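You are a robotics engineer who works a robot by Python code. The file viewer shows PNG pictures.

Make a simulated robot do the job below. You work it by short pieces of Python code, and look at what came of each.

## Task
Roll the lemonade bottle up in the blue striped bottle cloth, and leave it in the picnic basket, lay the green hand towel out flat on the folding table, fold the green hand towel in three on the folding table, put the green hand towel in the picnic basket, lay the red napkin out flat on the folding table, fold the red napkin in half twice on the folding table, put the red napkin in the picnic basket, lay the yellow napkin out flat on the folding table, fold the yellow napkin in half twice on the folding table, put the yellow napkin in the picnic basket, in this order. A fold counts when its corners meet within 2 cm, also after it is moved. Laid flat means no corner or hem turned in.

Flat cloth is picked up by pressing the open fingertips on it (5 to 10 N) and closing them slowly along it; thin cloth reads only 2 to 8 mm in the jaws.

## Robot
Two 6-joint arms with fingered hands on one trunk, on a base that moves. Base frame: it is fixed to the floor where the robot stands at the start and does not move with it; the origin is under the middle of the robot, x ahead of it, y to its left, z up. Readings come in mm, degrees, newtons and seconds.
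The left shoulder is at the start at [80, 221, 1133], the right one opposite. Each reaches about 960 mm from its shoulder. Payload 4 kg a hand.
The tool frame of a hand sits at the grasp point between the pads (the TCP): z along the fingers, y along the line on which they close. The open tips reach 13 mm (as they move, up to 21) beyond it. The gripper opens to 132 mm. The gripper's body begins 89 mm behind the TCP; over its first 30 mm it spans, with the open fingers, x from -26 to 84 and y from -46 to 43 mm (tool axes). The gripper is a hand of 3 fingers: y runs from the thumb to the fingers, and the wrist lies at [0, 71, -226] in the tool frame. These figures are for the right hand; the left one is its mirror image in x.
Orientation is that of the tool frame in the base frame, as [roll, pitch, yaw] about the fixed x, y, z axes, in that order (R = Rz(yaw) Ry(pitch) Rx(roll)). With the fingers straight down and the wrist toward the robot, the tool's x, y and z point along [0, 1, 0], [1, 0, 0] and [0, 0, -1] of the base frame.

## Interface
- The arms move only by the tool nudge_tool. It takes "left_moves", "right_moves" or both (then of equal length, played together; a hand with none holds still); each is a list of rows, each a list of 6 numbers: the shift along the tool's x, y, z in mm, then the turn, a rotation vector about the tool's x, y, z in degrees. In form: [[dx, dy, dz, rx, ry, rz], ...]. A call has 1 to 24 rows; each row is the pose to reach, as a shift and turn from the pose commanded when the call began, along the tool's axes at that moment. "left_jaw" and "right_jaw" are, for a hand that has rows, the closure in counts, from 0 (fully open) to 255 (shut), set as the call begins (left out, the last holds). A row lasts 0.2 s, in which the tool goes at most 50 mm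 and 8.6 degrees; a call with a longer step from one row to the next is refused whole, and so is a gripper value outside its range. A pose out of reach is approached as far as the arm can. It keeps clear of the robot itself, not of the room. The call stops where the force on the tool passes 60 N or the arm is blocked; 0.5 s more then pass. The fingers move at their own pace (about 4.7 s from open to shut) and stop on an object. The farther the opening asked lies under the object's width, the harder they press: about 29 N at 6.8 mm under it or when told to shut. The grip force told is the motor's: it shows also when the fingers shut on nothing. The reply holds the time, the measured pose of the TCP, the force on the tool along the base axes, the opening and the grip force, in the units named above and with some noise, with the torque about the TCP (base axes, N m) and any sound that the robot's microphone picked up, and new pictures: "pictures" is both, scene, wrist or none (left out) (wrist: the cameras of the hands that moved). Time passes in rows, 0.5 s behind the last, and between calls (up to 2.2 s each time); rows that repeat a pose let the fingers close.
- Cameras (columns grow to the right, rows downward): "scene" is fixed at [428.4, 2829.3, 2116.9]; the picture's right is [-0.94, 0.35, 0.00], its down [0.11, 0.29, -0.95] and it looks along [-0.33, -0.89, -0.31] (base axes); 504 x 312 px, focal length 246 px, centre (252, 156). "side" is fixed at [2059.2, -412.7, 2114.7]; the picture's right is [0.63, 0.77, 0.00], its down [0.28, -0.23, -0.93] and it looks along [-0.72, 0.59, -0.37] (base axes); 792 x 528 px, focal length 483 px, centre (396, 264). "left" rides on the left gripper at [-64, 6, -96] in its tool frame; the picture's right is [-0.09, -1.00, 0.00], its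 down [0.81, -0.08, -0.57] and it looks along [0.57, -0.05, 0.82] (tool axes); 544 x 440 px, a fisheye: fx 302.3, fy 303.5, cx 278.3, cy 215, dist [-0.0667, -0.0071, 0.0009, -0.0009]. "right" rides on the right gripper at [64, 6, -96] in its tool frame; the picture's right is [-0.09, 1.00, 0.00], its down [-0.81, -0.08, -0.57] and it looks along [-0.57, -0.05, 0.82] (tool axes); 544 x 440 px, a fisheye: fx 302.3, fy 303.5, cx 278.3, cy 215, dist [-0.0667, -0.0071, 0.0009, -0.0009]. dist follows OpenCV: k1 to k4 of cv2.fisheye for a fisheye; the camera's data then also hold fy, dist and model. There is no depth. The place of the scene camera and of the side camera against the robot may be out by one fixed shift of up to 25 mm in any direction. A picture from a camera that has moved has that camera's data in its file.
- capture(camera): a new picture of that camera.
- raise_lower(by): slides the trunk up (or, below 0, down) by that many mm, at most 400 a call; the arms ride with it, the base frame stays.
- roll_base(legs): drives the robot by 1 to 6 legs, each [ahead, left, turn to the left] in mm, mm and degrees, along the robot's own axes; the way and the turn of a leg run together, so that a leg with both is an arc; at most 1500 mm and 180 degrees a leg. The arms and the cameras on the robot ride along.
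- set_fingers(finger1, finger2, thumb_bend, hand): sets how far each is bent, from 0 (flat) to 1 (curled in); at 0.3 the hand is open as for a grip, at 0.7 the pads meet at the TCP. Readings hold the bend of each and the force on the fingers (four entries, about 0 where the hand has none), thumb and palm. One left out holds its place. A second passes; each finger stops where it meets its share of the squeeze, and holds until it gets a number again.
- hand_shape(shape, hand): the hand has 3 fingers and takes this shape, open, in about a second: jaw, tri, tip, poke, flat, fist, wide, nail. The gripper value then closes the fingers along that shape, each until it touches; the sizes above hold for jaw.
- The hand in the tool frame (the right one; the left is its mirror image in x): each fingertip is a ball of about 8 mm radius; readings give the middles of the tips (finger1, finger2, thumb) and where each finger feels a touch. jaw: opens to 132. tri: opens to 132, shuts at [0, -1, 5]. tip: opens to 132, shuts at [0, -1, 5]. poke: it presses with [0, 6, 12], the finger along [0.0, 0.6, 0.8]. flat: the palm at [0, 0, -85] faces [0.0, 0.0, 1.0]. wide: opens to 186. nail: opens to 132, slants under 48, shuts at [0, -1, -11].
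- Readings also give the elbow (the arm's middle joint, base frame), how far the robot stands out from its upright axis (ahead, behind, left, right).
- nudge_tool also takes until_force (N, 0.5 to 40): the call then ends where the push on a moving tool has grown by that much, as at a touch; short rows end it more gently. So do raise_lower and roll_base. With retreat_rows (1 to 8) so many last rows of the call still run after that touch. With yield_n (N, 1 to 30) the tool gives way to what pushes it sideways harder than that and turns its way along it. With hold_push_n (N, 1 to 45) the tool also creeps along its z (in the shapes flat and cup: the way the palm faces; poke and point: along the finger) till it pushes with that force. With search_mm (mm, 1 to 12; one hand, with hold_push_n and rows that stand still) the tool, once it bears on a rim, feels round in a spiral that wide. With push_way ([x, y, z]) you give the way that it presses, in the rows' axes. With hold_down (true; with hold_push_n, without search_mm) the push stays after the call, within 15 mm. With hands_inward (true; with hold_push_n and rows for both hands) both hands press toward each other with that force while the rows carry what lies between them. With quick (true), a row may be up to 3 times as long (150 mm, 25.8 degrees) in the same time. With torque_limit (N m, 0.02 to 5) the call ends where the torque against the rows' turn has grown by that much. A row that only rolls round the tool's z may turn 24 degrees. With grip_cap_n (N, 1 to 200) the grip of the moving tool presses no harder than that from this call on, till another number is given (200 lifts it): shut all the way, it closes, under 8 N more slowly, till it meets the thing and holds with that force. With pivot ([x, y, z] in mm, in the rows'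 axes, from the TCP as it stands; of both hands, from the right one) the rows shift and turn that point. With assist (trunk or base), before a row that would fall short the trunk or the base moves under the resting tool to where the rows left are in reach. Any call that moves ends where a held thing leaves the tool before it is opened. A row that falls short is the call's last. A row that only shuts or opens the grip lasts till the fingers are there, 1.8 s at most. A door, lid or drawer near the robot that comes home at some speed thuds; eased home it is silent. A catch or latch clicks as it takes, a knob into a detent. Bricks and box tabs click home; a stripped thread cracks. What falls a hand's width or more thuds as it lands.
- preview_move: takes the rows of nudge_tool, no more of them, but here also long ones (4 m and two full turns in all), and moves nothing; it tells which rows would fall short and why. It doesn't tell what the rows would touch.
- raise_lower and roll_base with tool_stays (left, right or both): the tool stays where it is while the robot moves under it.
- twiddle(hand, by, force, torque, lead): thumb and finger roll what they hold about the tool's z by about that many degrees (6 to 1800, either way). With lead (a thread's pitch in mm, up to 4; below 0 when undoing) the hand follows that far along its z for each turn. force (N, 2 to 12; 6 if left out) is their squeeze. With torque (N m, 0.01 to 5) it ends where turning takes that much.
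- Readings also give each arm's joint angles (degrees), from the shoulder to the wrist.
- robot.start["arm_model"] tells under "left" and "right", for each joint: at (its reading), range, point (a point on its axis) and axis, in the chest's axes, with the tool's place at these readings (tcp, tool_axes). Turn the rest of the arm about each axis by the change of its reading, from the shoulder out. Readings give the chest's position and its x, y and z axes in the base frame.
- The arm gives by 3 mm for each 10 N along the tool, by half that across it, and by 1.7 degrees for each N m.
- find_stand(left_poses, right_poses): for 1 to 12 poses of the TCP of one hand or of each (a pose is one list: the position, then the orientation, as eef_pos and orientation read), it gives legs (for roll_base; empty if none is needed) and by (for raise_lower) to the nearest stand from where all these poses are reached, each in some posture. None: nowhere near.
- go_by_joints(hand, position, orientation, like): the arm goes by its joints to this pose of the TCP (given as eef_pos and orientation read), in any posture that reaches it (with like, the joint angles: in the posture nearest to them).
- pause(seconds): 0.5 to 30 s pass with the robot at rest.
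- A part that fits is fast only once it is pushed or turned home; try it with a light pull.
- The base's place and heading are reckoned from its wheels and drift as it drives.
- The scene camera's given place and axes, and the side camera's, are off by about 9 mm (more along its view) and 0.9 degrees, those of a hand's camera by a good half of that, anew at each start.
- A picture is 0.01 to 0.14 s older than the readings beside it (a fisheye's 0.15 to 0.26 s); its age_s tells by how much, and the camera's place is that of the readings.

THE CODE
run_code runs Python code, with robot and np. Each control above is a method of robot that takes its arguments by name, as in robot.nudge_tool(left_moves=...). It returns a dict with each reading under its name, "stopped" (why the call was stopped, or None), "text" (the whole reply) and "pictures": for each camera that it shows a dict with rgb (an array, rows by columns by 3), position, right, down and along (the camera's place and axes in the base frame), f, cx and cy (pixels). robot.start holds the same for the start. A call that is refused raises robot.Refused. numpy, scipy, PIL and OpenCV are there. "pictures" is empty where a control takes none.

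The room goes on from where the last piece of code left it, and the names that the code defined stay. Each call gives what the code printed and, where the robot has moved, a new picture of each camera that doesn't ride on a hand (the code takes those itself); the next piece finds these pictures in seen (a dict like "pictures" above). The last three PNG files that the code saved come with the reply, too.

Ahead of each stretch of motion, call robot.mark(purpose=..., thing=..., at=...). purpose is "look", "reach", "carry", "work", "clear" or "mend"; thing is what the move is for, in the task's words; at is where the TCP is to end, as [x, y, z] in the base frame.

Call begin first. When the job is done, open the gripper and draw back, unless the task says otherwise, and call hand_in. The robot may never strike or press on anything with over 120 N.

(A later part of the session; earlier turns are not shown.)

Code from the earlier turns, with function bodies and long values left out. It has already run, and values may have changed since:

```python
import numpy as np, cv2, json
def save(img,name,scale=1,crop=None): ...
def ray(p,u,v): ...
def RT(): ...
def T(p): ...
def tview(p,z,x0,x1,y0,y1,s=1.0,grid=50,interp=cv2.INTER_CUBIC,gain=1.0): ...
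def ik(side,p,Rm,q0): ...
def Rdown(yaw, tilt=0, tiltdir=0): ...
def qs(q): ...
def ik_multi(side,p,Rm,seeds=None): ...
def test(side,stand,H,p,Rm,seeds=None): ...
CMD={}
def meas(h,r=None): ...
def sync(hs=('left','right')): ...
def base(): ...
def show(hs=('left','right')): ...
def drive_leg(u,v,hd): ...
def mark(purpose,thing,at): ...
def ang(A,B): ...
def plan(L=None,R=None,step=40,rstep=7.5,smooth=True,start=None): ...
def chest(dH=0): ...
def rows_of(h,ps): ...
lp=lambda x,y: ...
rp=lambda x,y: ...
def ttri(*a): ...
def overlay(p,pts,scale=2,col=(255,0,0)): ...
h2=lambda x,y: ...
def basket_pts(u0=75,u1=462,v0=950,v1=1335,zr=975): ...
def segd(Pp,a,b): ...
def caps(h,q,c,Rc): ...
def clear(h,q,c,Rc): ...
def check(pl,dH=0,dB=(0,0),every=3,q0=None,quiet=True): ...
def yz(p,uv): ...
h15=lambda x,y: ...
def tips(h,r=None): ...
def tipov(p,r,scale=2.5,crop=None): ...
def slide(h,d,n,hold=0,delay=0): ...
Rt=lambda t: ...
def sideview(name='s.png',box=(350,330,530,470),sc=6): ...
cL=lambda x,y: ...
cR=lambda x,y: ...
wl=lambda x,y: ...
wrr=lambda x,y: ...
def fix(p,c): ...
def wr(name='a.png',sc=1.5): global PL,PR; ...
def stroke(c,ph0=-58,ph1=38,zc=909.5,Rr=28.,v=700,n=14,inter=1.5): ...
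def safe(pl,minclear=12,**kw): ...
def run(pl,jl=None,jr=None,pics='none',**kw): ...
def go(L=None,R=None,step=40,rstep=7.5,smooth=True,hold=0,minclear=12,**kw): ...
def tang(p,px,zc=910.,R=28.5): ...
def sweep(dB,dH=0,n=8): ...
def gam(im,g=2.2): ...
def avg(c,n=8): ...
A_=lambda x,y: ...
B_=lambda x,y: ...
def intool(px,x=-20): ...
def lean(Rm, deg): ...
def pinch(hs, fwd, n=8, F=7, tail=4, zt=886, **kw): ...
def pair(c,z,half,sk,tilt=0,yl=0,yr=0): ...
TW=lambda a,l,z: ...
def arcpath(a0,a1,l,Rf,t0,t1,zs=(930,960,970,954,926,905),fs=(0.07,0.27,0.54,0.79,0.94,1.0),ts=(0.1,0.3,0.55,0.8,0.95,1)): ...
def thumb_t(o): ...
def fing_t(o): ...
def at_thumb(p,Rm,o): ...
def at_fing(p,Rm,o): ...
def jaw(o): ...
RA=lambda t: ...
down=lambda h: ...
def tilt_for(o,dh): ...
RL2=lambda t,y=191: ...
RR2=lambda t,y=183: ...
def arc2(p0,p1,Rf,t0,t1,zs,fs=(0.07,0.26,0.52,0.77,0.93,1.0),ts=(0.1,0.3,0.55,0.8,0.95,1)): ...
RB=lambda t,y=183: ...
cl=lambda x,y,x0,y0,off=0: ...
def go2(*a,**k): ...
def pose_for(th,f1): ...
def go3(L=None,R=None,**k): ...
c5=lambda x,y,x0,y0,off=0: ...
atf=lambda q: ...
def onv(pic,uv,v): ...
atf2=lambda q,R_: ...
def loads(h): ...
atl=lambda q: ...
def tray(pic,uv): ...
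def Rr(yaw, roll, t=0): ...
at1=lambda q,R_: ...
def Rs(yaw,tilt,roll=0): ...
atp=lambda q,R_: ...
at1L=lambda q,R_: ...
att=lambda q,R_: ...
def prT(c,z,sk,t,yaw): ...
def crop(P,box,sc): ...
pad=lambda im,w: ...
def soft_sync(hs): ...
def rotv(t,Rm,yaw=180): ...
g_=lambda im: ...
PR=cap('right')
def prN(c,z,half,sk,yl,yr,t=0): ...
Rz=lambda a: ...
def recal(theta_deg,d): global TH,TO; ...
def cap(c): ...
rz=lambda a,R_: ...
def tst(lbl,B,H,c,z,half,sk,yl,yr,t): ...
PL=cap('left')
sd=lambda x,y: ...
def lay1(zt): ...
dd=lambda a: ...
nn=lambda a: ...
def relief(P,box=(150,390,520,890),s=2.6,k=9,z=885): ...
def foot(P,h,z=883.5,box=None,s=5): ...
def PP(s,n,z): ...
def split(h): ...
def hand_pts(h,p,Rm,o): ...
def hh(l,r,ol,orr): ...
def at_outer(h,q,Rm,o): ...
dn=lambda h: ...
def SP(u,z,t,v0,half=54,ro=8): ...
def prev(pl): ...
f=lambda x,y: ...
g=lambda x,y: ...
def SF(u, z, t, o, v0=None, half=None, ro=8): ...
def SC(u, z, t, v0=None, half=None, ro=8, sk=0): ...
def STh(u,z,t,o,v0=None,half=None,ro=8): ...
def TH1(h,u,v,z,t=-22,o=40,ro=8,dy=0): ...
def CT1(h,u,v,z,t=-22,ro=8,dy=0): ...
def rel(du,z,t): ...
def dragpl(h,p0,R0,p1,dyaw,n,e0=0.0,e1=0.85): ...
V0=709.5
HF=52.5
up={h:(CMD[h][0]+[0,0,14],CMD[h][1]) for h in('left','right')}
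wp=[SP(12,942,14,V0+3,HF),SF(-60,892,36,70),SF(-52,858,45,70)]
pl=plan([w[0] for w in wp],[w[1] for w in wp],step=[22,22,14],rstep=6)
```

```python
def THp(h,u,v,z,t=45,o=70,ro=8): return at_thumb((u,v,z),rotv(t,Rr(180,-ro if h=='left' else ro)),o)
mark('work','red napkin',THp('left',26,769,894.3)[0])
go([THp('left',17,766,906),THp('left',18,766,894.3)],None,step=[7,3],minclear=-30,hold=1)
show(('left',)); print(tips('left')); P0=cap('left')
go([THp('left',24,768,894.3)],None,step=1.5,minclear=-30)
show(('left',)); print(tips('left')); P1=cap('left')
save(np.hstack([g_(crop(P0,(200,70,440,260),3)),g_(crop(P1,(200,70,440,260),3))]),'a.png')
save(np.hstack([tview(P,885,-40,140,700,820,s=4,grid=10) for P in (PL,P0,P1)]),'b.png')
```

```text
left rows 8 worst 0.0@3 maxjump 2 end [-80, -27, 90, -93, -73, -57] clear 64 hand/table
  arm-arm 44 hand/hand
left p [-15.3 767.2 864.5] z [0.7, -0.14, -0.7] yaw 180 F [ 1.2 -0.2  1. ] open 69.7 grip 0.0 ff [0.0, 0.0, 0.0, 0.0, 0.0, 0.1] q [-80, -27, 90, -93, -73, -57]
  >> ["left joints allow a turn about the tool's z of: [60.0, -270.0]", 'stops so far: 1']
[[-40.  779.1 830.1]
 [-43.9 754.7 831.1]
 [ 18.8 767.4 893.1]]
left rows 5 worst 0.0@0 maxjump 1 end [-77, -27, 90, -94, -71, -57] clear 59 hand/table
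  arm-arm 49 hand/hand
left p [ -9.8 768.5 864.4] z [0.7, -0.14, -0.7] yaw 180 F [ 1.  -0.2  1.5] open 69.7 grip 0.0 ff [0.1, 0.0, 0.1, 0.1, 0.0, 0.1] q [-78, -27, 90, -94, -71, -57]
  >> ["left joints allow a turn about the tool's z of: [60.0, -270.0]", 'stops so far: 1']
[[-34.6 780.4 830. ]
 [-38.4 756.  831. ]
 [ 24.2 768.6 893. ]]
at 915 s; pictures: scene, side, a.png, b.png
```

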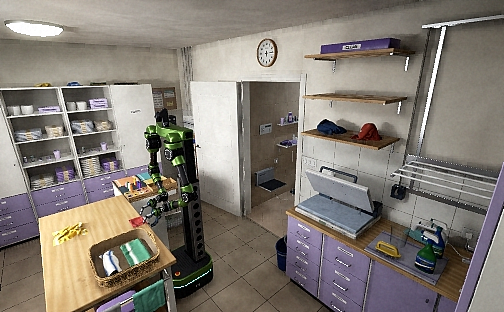

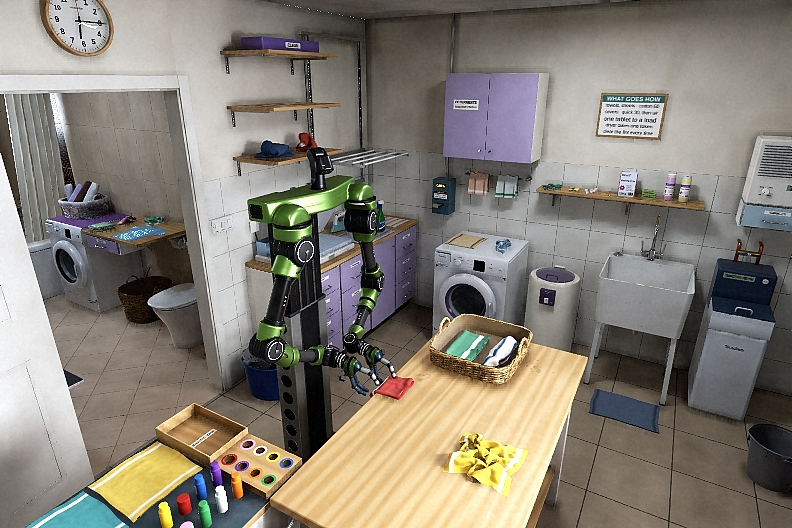

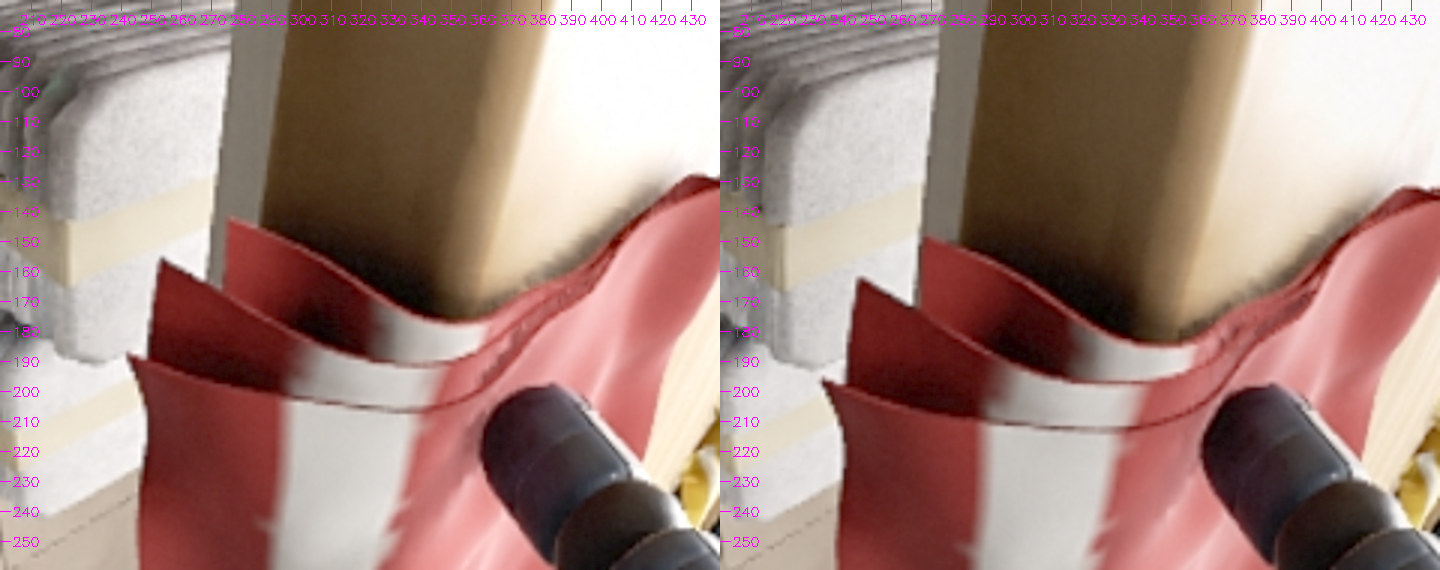

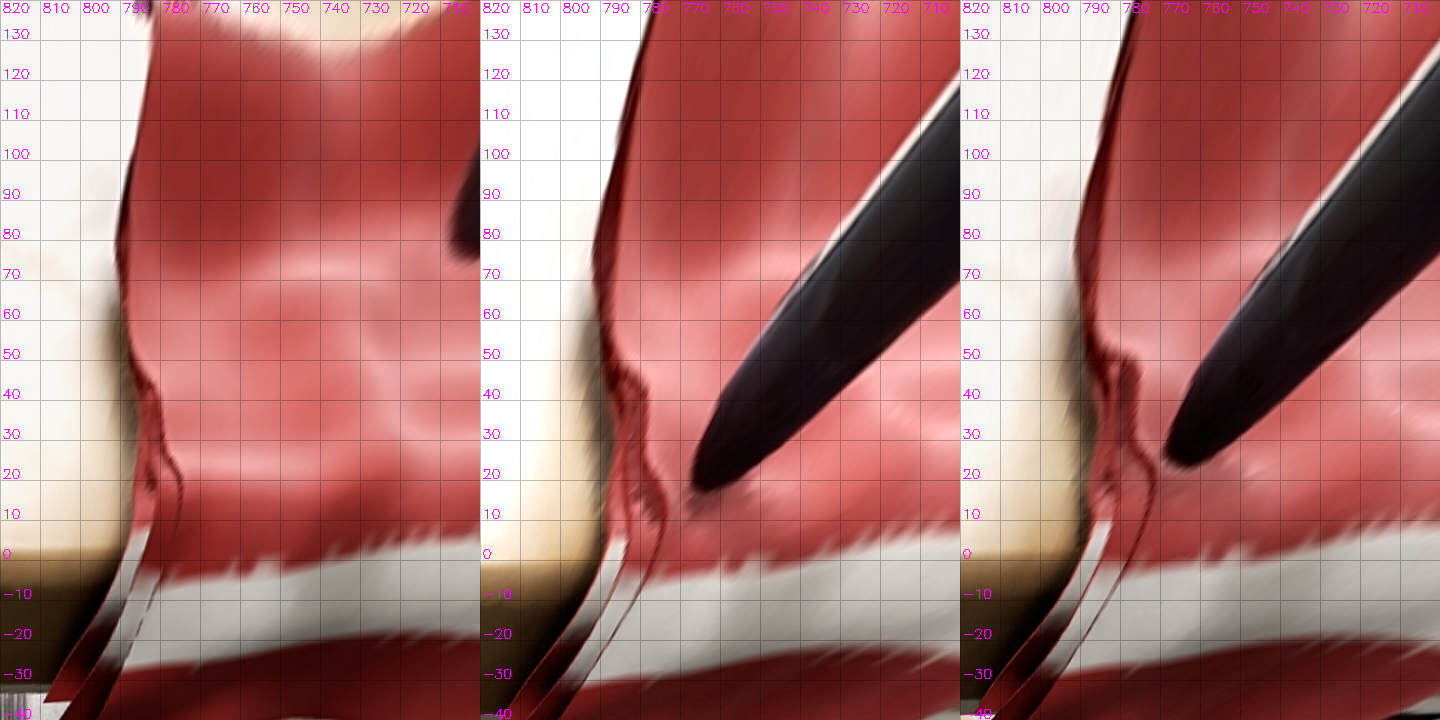

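```python
show(); print(tips('left'),tips('right'))
for nm,a,b in [('2nd',(256,97.5),(275.9,141.9)),('3rd',(239,111),(253.3,155.6)),('top',(226.5,137.5),(242.3,187.6))]:
    print(nm,ttri((PL,a),(P0,b)))
print(T(PL['position']),T(P0['position']))
# table underside edge and grey strip, from two heights of the left camera
for nm,a,b in [('wood lo',(268,85),(290.5,100)),('grey lo',(263,85),(274,100))]:
    o1,d1=ray(PL,*a); o2,d2=ray(P0,*b); o1=T(o1);o2=T(o2); d1=np.array(d1)@RT(); d2=np.array(d2)@RT()
    s=np.linalg.solve(np.array([[d1[0],-d2[0]],[d1[2],-d2[2]]]),(o2-o1)[[0,2]]); print(nm,np.round(o1+s[0]*d1,1))
P2=cap('left'); P2['rgb']=avg('left'); P3=cap('right'); P3['rgb']=avg('right')
save(np.hstack([g_(P2['rgb']),g_(P3['rgb'])]),'a.png',1.5)
```

```text
left p [ -9.8 768.5 864.4] z [0.7, -0.14, -0.7] yaw 180 F [ 1.  -0.2  1.5] open 69.7 grip 0.0 ff [0.1, 0.0, 0.1, 0.1, 0.0, 0.1] q [-78, -27, 90, -94, -71, -57]
right p [-25.1 656.1 890.1] z [0.71, 0.14, -0.69] yaw 180 F [ 0.  -1.2 -1.1] open 70.1 grip 0.0 ff [0.1, 0.0, 0.0, 0.1, 0.0, 0.0] q [-83, -32, 97, -92, -77, -59]
  >> ["left joints allow a turn about the tool's z of: [60.0, -270.0]", 'stops so far: 1']
[[-34.6 780.4 830. ]
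 [-38.4 756.  831. ]
 [ 24.2 768.6 893. ]] [[-50.4 646.  855.8]
 [-52.9 669.1 857.7]
 [  8.5 657.3 918.8]]
2nd (array([-16.4, 797.5, 862.8]), array([0.9, 0.9]))
3rd (array([-19.7, 790. , 856.4]), array([1.1, 1.1]))
top (array([-27.5, 781.7, 859.8]), array([0.5, 0.5]))
[-90.2 841.1 945.7] [-79.7 845.3 920.4]
wood lo [ 11.  792.2 841.6]
grey lo [ 77.7 758.1 766.9]
at 915 s; pictures: a.png
```

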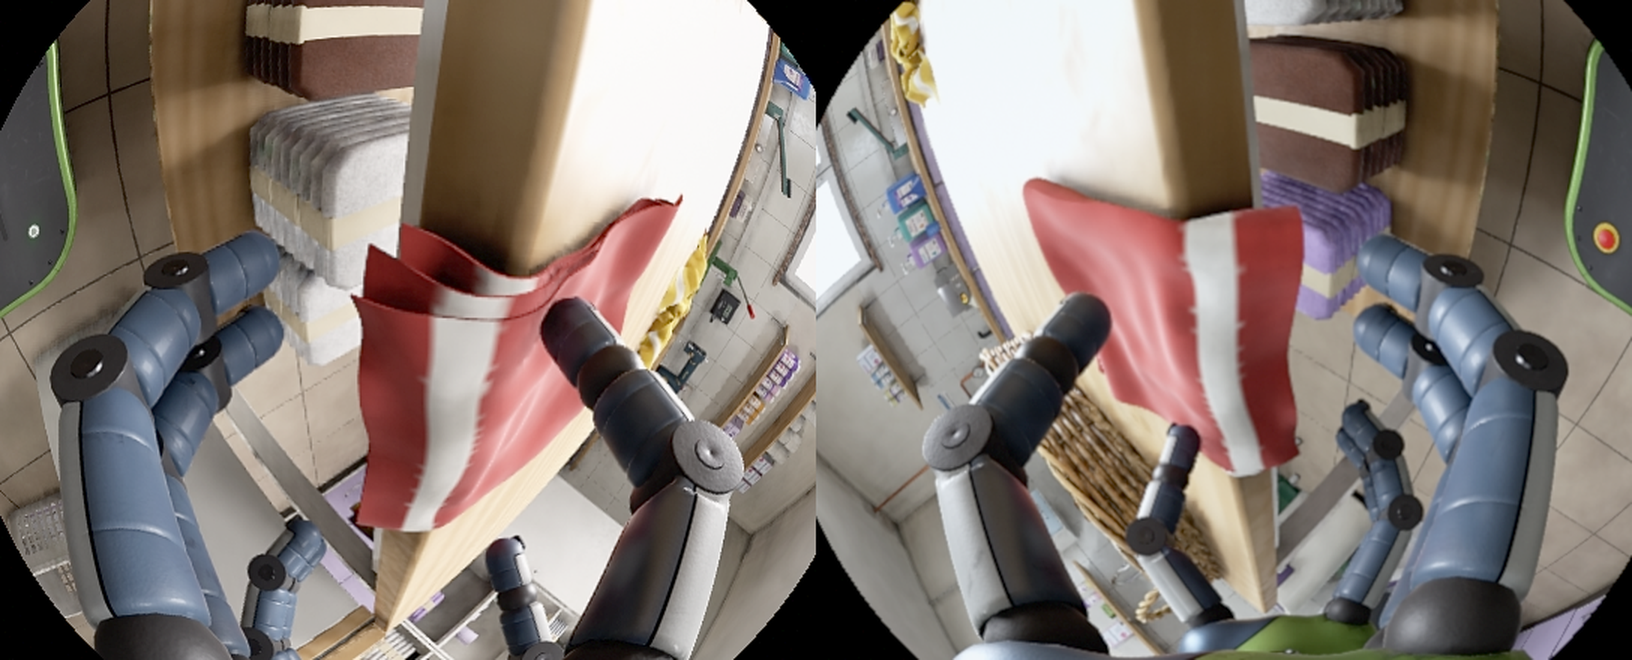

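```python
V0=712; HF=53
A=[SF(-34,838,47,70),SF(-22,837,47,70),SF(-9.5,837.5,47,70),SF(-9.8,846,46,70),SF(-10.6,855,45,70)]
Lw=[w[0] for w in A]; Rw=[SF(-42,842,47,70)[1]]+[w[1] for w in A[1:]]
pl=plan(Lw,Rw,step=[7,8,6,4,3.5],rstep=3)
safe(pl,-30)
mark('reach','red napkin',SF(-12,883,45,0)[0][0])
run(pl)
show(); print(tips('left'),tips('right'))
wr('a.png',1.5)
PL['rgb']=avg('left'); PR['rgb']=avg('right')
save(np.hstack([g_(crop(PL,(130,100,370,300),3)),g_(crop(PR,(190,100,430,300),3))]),'b.png')
```

```text
left rows 12 worst 0.0@2 maxjump 2 end [-69, -28, 95, -97, -63, -61] clear 45 hand/table
right rows 12 worst 0.0@7 maxjump 4 end [-65, -31, 96, -99, -60, -58] clear 45 hand/table
  arm-arm 43 hand/hand
left p [ 16.  766.  886.8] z [0.7, -0.14, -0.7] yaw 180 F [ 1.7 -0.1  1.2] open 69.7 grip 0.0 ff [0.0, 0.0, 0.0, 0.1, 0.0, 0.0] q [-69, -28, 94, -97, -63, -60]
right p [ 16.2 658.5 886.9] z [0.71, 0.14, -0.7] yaw -180 F [ 0.7 -0.9 -2.3] open 70.1 grip 0.1 ff [0.0, 0.1, 0.0, 0.0, 0.0, 0.1] q [-66, -31, 96, -100, -61, -58]
  >> ["left joints allow a turn about the tool's z of: [50.0, -280.0]", "right joints allow a turn about the tool's z of: [290.0, -40.0]", 'stops so far: 1']
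[[ -8.7 777.8 852.3]
 [-12.5 753.4 853.4]
 [ 49.9 766.1 915.5]] [[ -9.  648.3 852.6]
 [-11.6 671.4 854.5]
 [ 49.8 660.  915.6]]
at 918 s; pictures: scene, side, a.png, b.png
```

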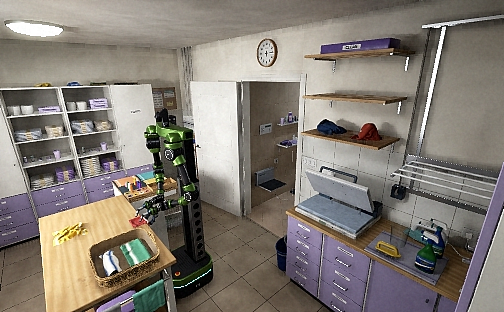

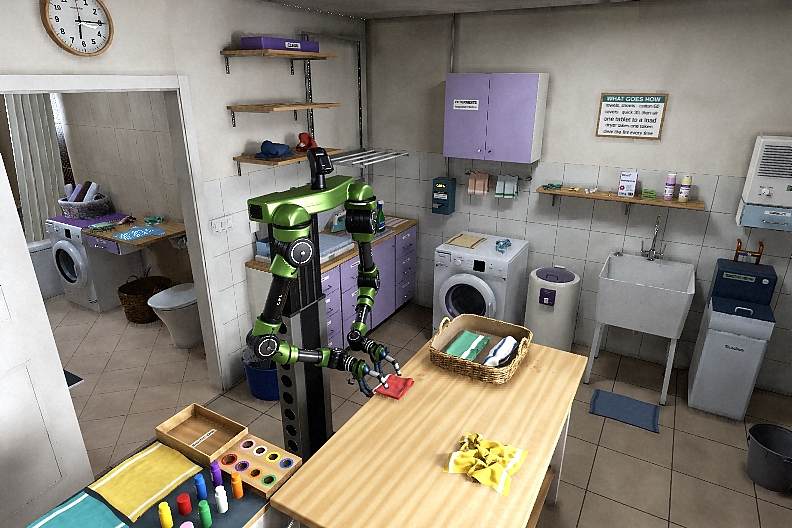

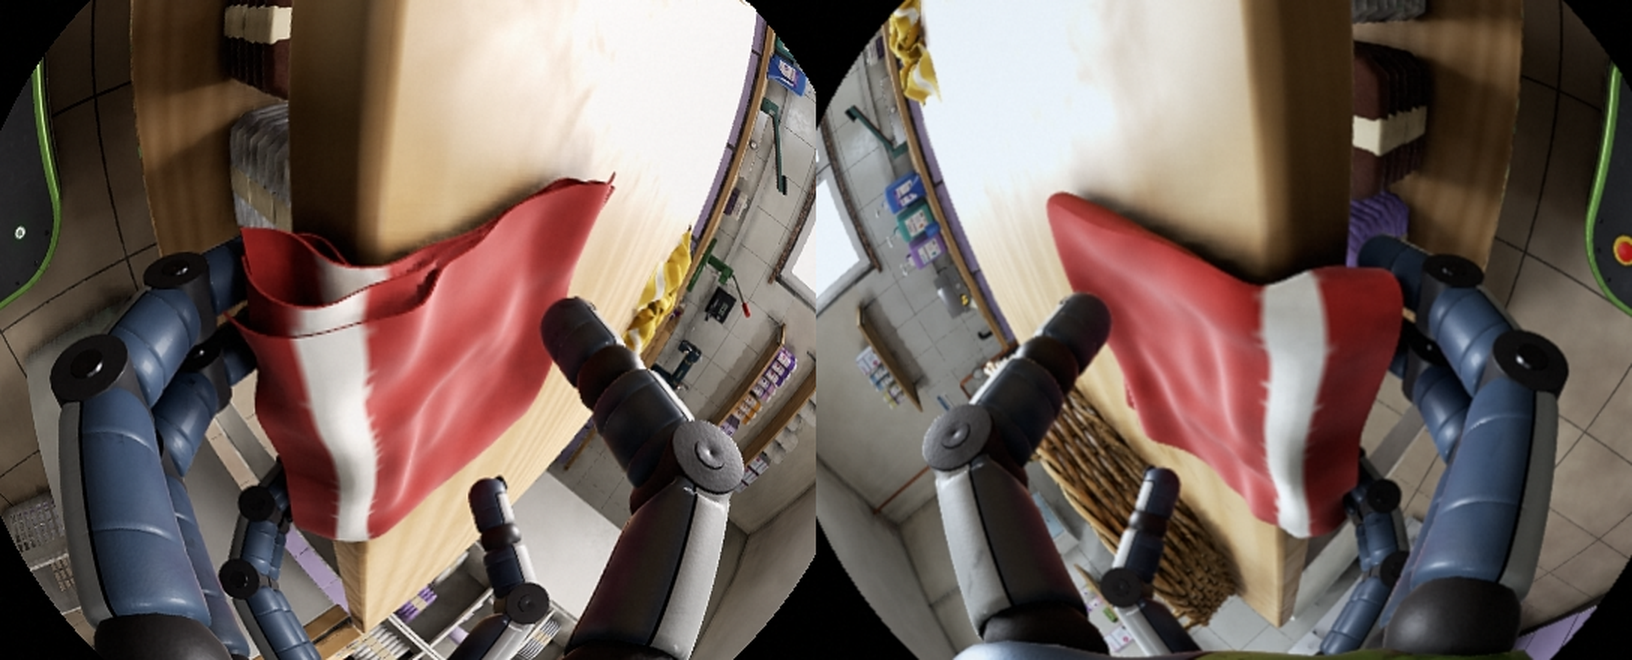

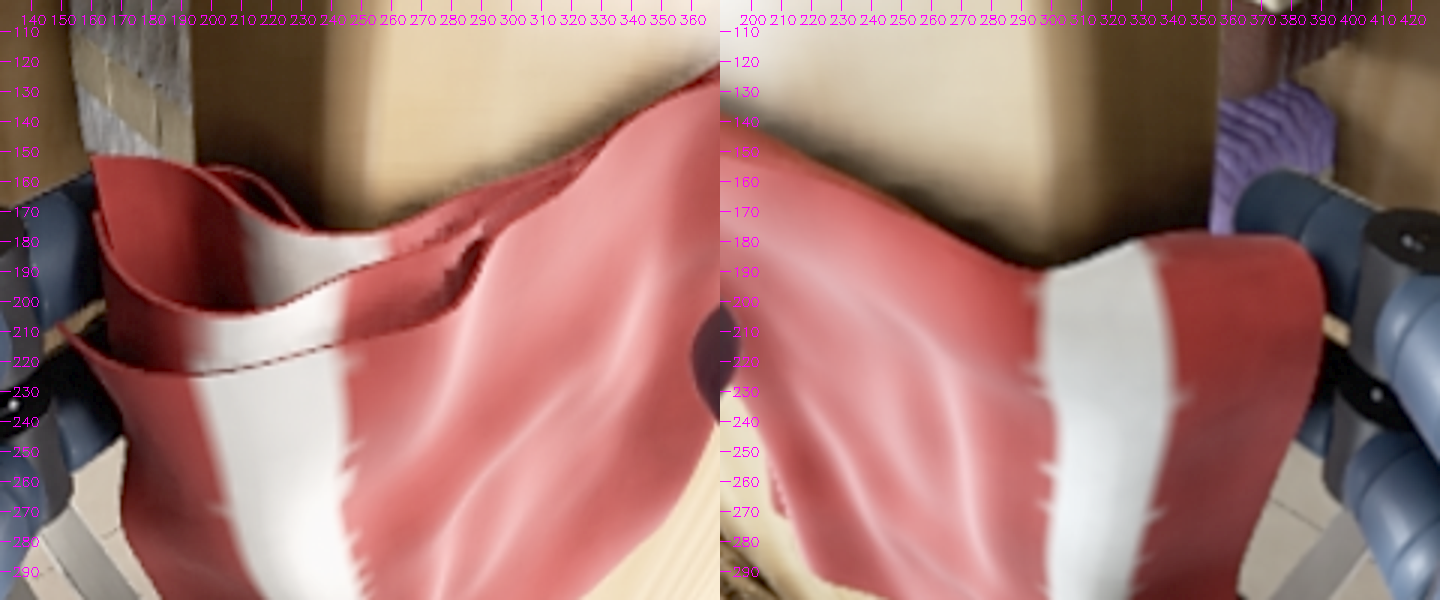

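```python
A=[SF(-13.5,863,45,70),SF(-14.5,871,45,70),SF(-12,878,45,70)]
pl=plan([w[0] for w in A],[w[1] for w in A],step=4,rstep=3)
run(safe(pl,-30))
show(); print(tips('left'),tips('right'))
wr('a.png',1.5)
PL['rgb']=avg('left'); PR['rgb']=avg('right')
save(np.hstack([g_(crop(PL,(110,100,350,300),3)),g_(crop(PR,(210,100,450,300),3))]),'b.png')
```

```text
left rows 7 worst 0.0@1 maxjump 1 end [-69, -29, 100, -95, -63, -65] clear 61 hand/table
right rows 7 worst 0.0@1 maxjump 1 end [-66, -33, 101, -97, -60, -62] clear 61 hand/table
  arm-arm 43 hand/hand
left p [ 14.4 766.  909.3] z [0.7, -0.14, -0.7] yaw -180 F [ 1.4 -0.1  1. ] open 69.7 grip 0.1 ff [0.1, 0.1, 0.0, 0.0, 0.0, 0.1] q [-70, -30, 99, -95, -63, -64]
right p [ 15.  658.3 909.9] z [0.71, 0.14, -0.7] yaw -180 F [ 0.7 -0.7 -2.1] open 70.1 grip 0.1 ff [0.0, 0.0, 0.0, 0.0, 0.0, 0.1] q [-66, -32, 101, -98, -61, -62]
  >> ["left joints allow a turn about the tool's z of: [50.0, -290.0]", "right joints allow a turn about the tool's z of: [290.0, -40.0]", 'stops so far: 1']
[[-10.3 777.8 874.8]
 [-14.1 753.4 875.9]
 [ 48.3 766.2 938. ]] [[-10.2 648.  875.6]
 [-12.8 671.1 877.5]
 [ 48.6 659.7 938.6]]
at 920 s; pictures: scene, side, a.png, b.png
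```

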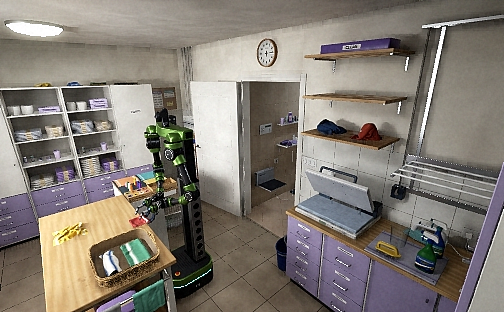

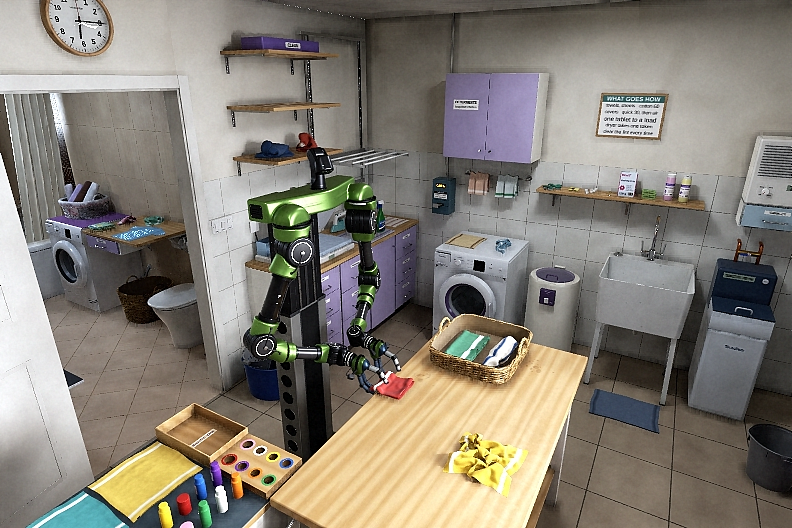

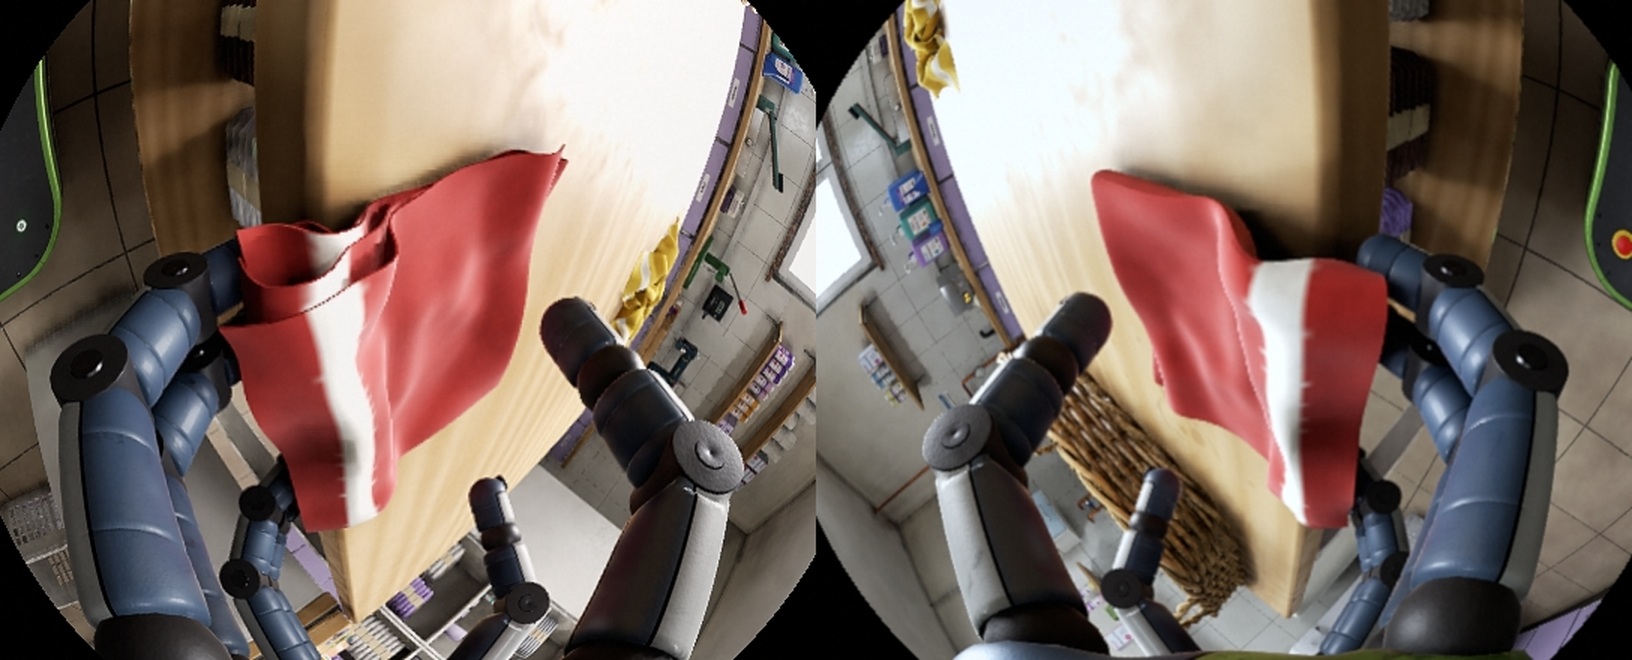

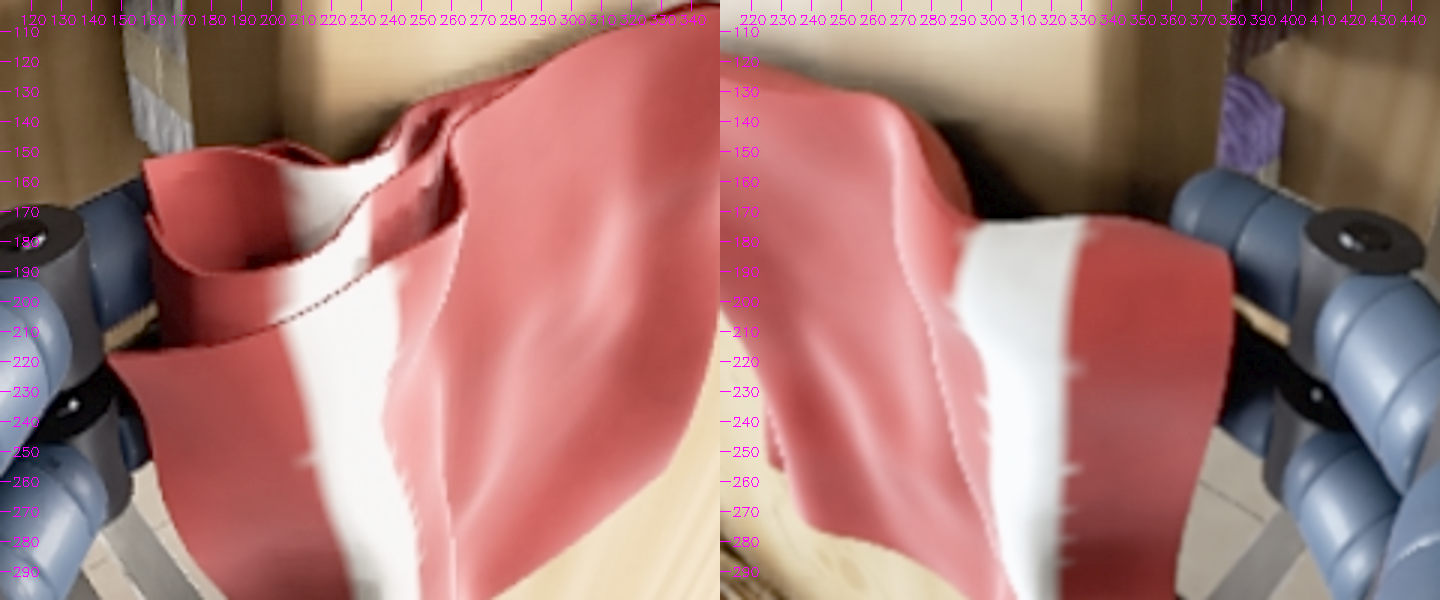

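```python
A=[SF(-24,878,45,70)]
pl=plan([w[0] for w in A],[w[1] for w in A],step=3,rstep=3)
run(safe(pl,-30))
show(); print(tips('left'),tips('right'))
wr('a.png',1.5)
PL['rgb']=avg('left'); PR['rgb']=avg('right')
save(np.hstack([g_(crop(PL,(110,100,350,300),3)),g_(crop(PR,(210,100,450,300),3))]),'b.png')
```

```text
left rows 4 worst 0.0@0 maxjump 1 end [-73, -30, 100, -93, -67, -65] clear 80 hand/table
right rows 4 worst 0.0@1 maxjump 1 end [-70, -33, 102, -95, -64, -63] clear 80 hand/table
  arm-arm 43 hand/hand
left p [  2.6 766.4 909.4] z [0.7, -0.14, -0.7] yaw -180 F [ 1.5 -0.4  1.1] open 69.7 grip 0.0 ff [0.0, 0.0, 0.0, 0.0, 0.0, 0.0] q [-74, -30, 100, -94, -67, -64]
right p [  3.2 657.6 910.1] z [0.7, 0.14, -0.69] yaw -180 F [ 1.  -1.8 -1.7] open 70.1 grip 0.1 ff [0.0, 0.0, 0.0, 0.1, 0.0, 0.1] q [-71, -33, 101, -96, -65, -62]
  >> ["left joints allow a turn about the tool's z of: [60.0, -280.0]", "right joints allow a turn about the tool's z of: [280.0, -50.0]", 'stops so far: 1']
[[-22.1 778.2 874.9]
 [-25.9 753.8 876. ]
 [ 36.5 766.6 938.1]] [[-22.  647.4 875.8]
 [-24.6 670.5 877.7]
 [ 36.8 659.1 938.8]]
at 922 s; pictures: scene, side, a.png, b.png
```

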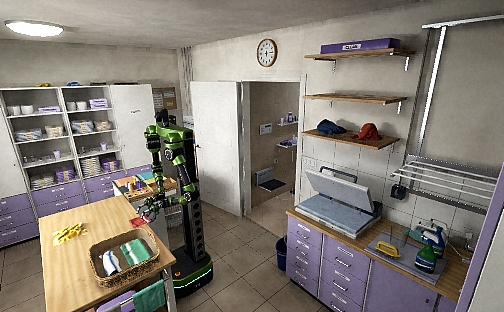

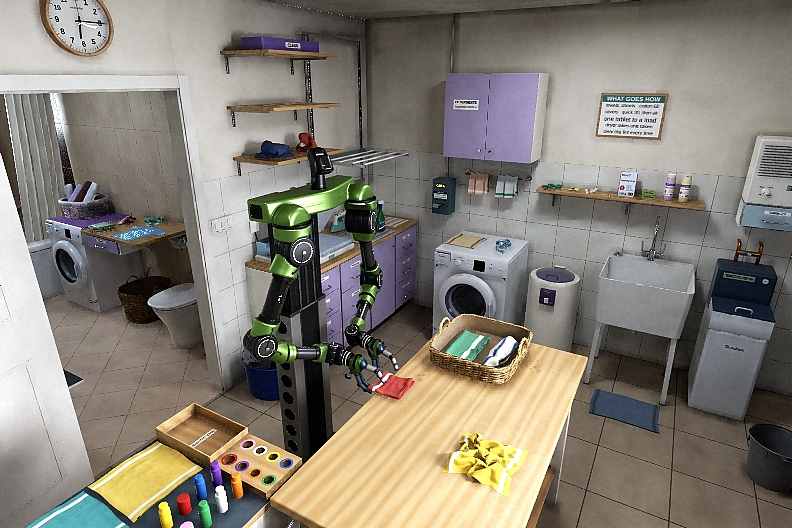

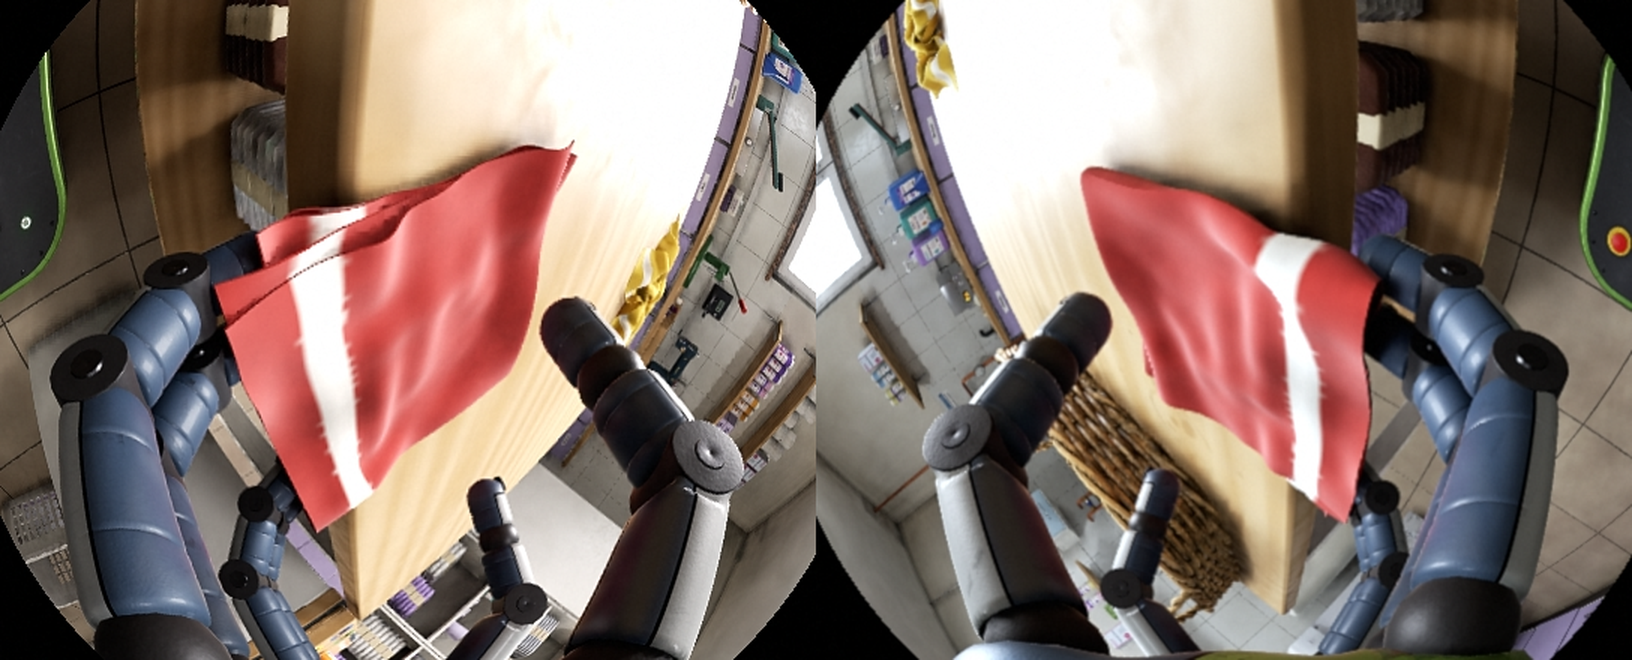

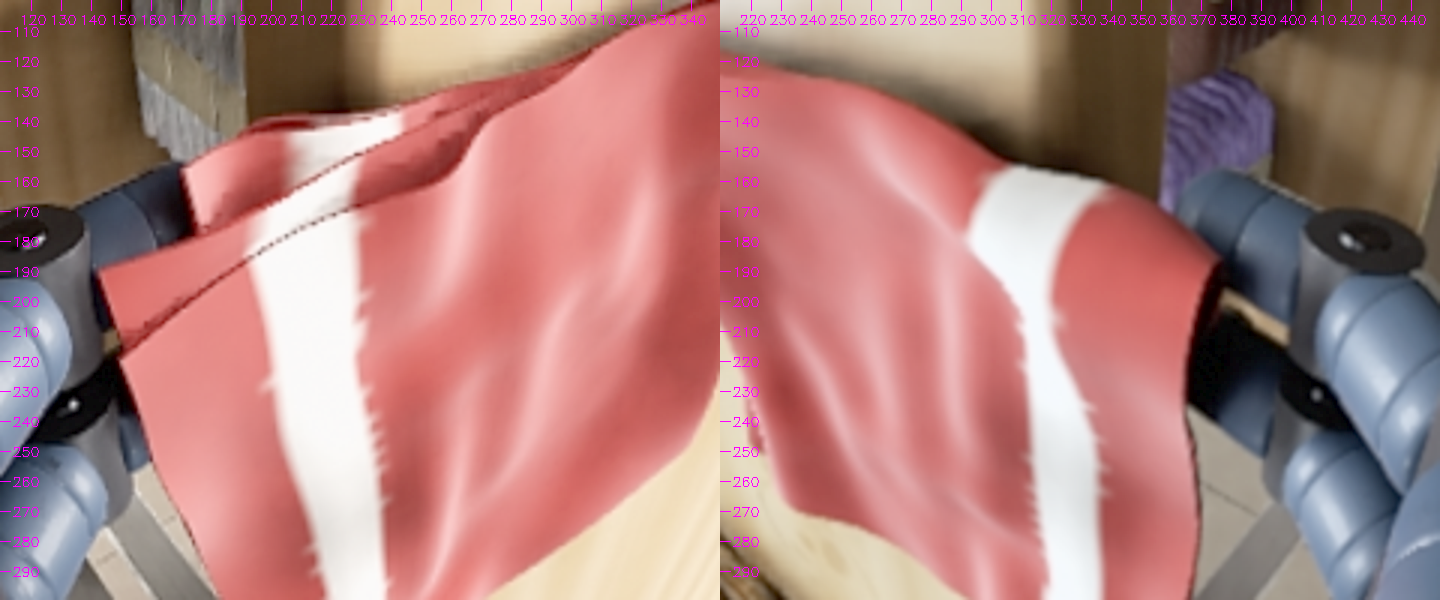

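```python
os_=np.linspace(70,15,11)[1:]; us=np.interp(np.arange(10),[0,4,9],[-23.5,-21,-17]); 
rows=[SF(u,877.5,45,o) for u,o in zip(us,os_)]+[SF(u,877.5,45,15) for u in(-15,-13,-11.5)]
pl={'left':[r[0] for r in rows],'right':[r[1] for r in rows]}
run(safe(pl,-30),jl=jaw(15),jr=jaw(15))
show(); print(tips('left'),tips('right'))
wr('a.png',1.5)
PL['rgb']=avg('left'); PR['rgb']=avg('right')
save(np.hstack([g_(crop(PL,(150,100,390,300),3)),g_(crop(PR,(170,100,410,300),3))]),'b.png')
```

```text
left rows 13 worst 0.0@4 maxjump 1 end [-76, -29, 96, -94, -69, -62] clear 73 hand/table
right rows 13 worst 0.0@4 maxjump 1 end [-73, -32, 97, -95, -67, -59] clear 73 hand/table
  arm-arm 43 hand/hand
left p [ -4.6 765.9 889.5] z [0.7, -0.14, -0.7] yaw -180 F [ 1.3 -0.   1.4] open 8.2 grip 0.9 ff [0.0, 0.0, 0.0, 0.0, 0.1, 0.0] q [-76, -29, 95, -94, -70, -61]
right p [ -4.5 658.  889.6] z [0.7, 0.14, -0.69] yaw -180 F [ 0.4 -1.4 -1.5] open 8.0 grip 0.9 ff [0.0, 0.0, 0.1, 0.0, 0.0, 0.0] q [-74, -32, 97, -96, -68, -59]
  >> ["left joints allow a turn about the tool's z of: [60.0, -280.0]", "right joints allow a turn about the tool's z of: [280.0, -50.0]", 'stops so far: 1']
[[ -8.5 777.3 875.6]
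 [-10.  752.9 879.2]
 [  6.6 765.2 895.1]] [[ -9.3 647.  875.5]
 [ -9.6 670.4 879.3]
 [  6.1 658.5 894.9]]
at 925 s; pictures: scene, side, a.png, b.png
```

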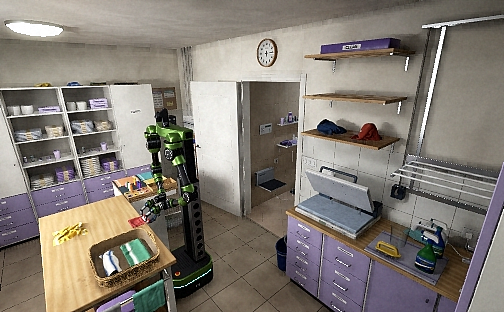

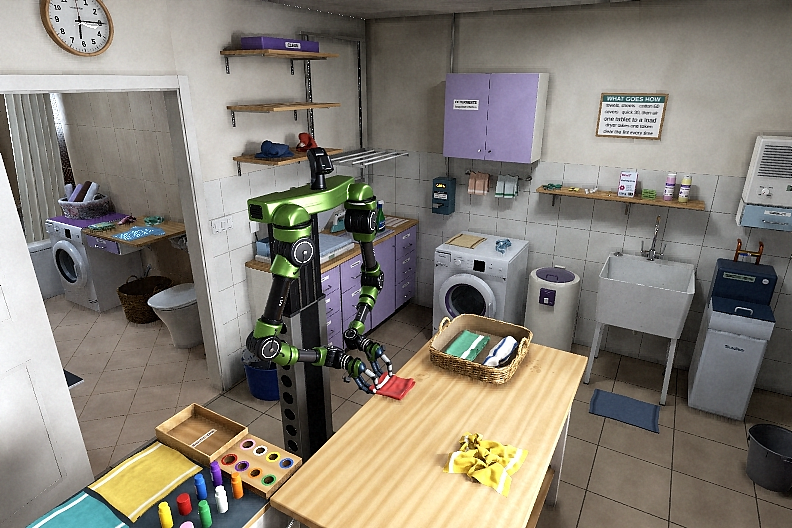

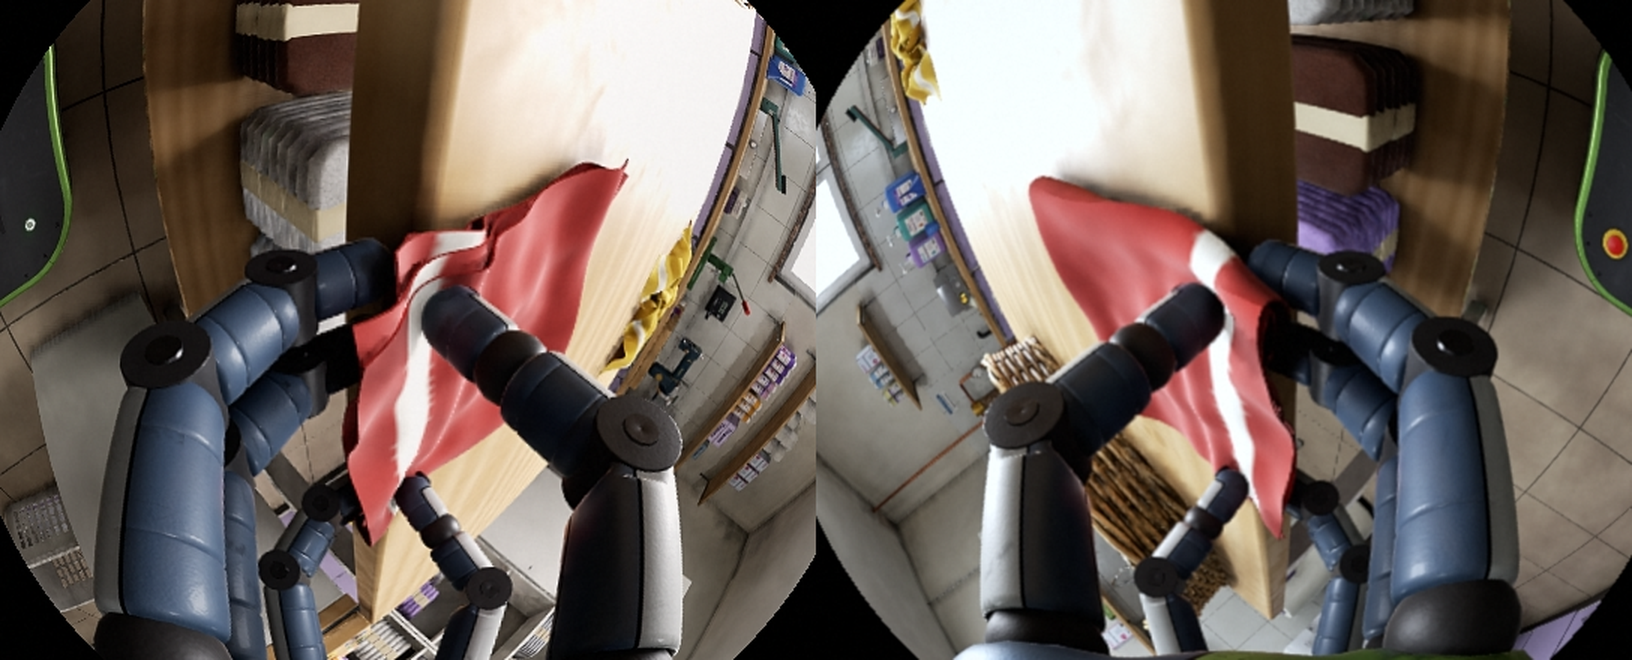

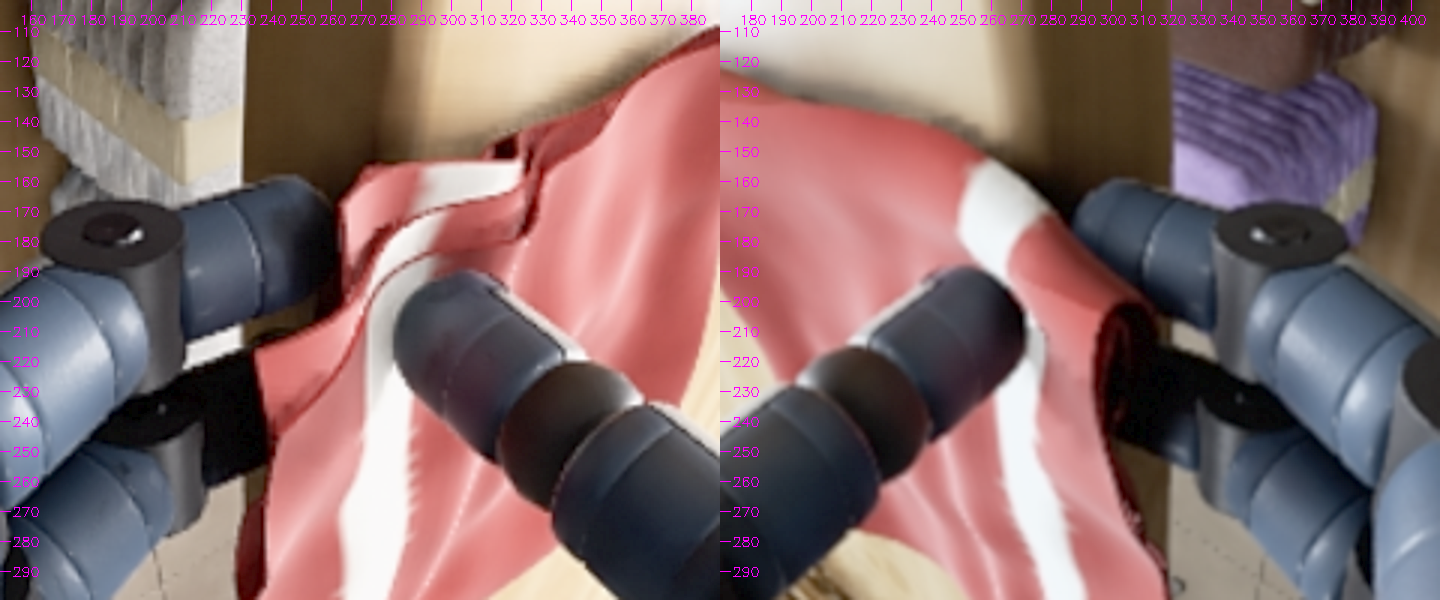

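```python
mark('mend','red napkin',SF(-29,878,45,22)[0][0])
Lw=[SF(-15,877,45,22)[0],SF(-23,877.5,45,22)[0],SF(-29,878,45,22)[0]]
Rw=[SF(-17,876,45,26)[1],SF(-32,874,45,26)[1],SF(-50,872,45,26)[1]]
pl=plan(Lw,Rw,step=[3,5,5],rstep=3)
run(safe(pl,-30),jl=jaw(22),jr=jaw(26))
show(); print(tips('left'),tips('right'))
wr('a.png',1.5)
PL['rgb']=avg('left'); PR['rgb']=avg('right')
save(np.hstack([g_(crop(PL,(150,100,390,300),3)),g_(crop(PR,(170,200,410,400),3))]),'b.png')
```

```text
left rows 8 worst 0.0@7 maxjump 1 end [-81, -29, 97, -91, -74, -62] clear 75 hand/table
right rows 8 worst 0.0@0 maxjump 2 end [-89, -33, 97, -89, -82, -59] clear 76 hand/table
  arm-arm 43 hand/hand
left p [-19.4 766.  892.7] z [0.7, -0.14, -0.7] yaw 180 F [ 1.5 -0.4  1.3] open 23.8 grip 0.0 ff [0.0, 0.1, 0.1, 0.1, 0.1, 0.1] q [-82, -29, 96, -92, -75, -61]
right p [-38.1 657.8 888.1] z [0.7, 0.14, -0.69] yaw -180 F [ 1.1 -1.3 -1.7] open 27.7 grip 0.0 ff [0.0, 0.0, 0.0, 0.1, 0.0, 0.0] q [-89, -32, 96, -89, -82, -59]
  >> ["left joints allow a turn about the tool's z of: [70.0, -280.0]", "right joints allow a turn about the tool's z of: [270.0, -70.0]", 'stops so far: 1']
[[-28.1 777.3 874.3]
 [-30.5 754.3 876.7]
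 [ -0.9 765.2 904.4]] [[-47.7 646.9 867.7]
 [-50.8 669.9 871. ]
 [-20.4 657.4 902. ]]
at 927 s; pictures: scene, side, a.png, b.png
```

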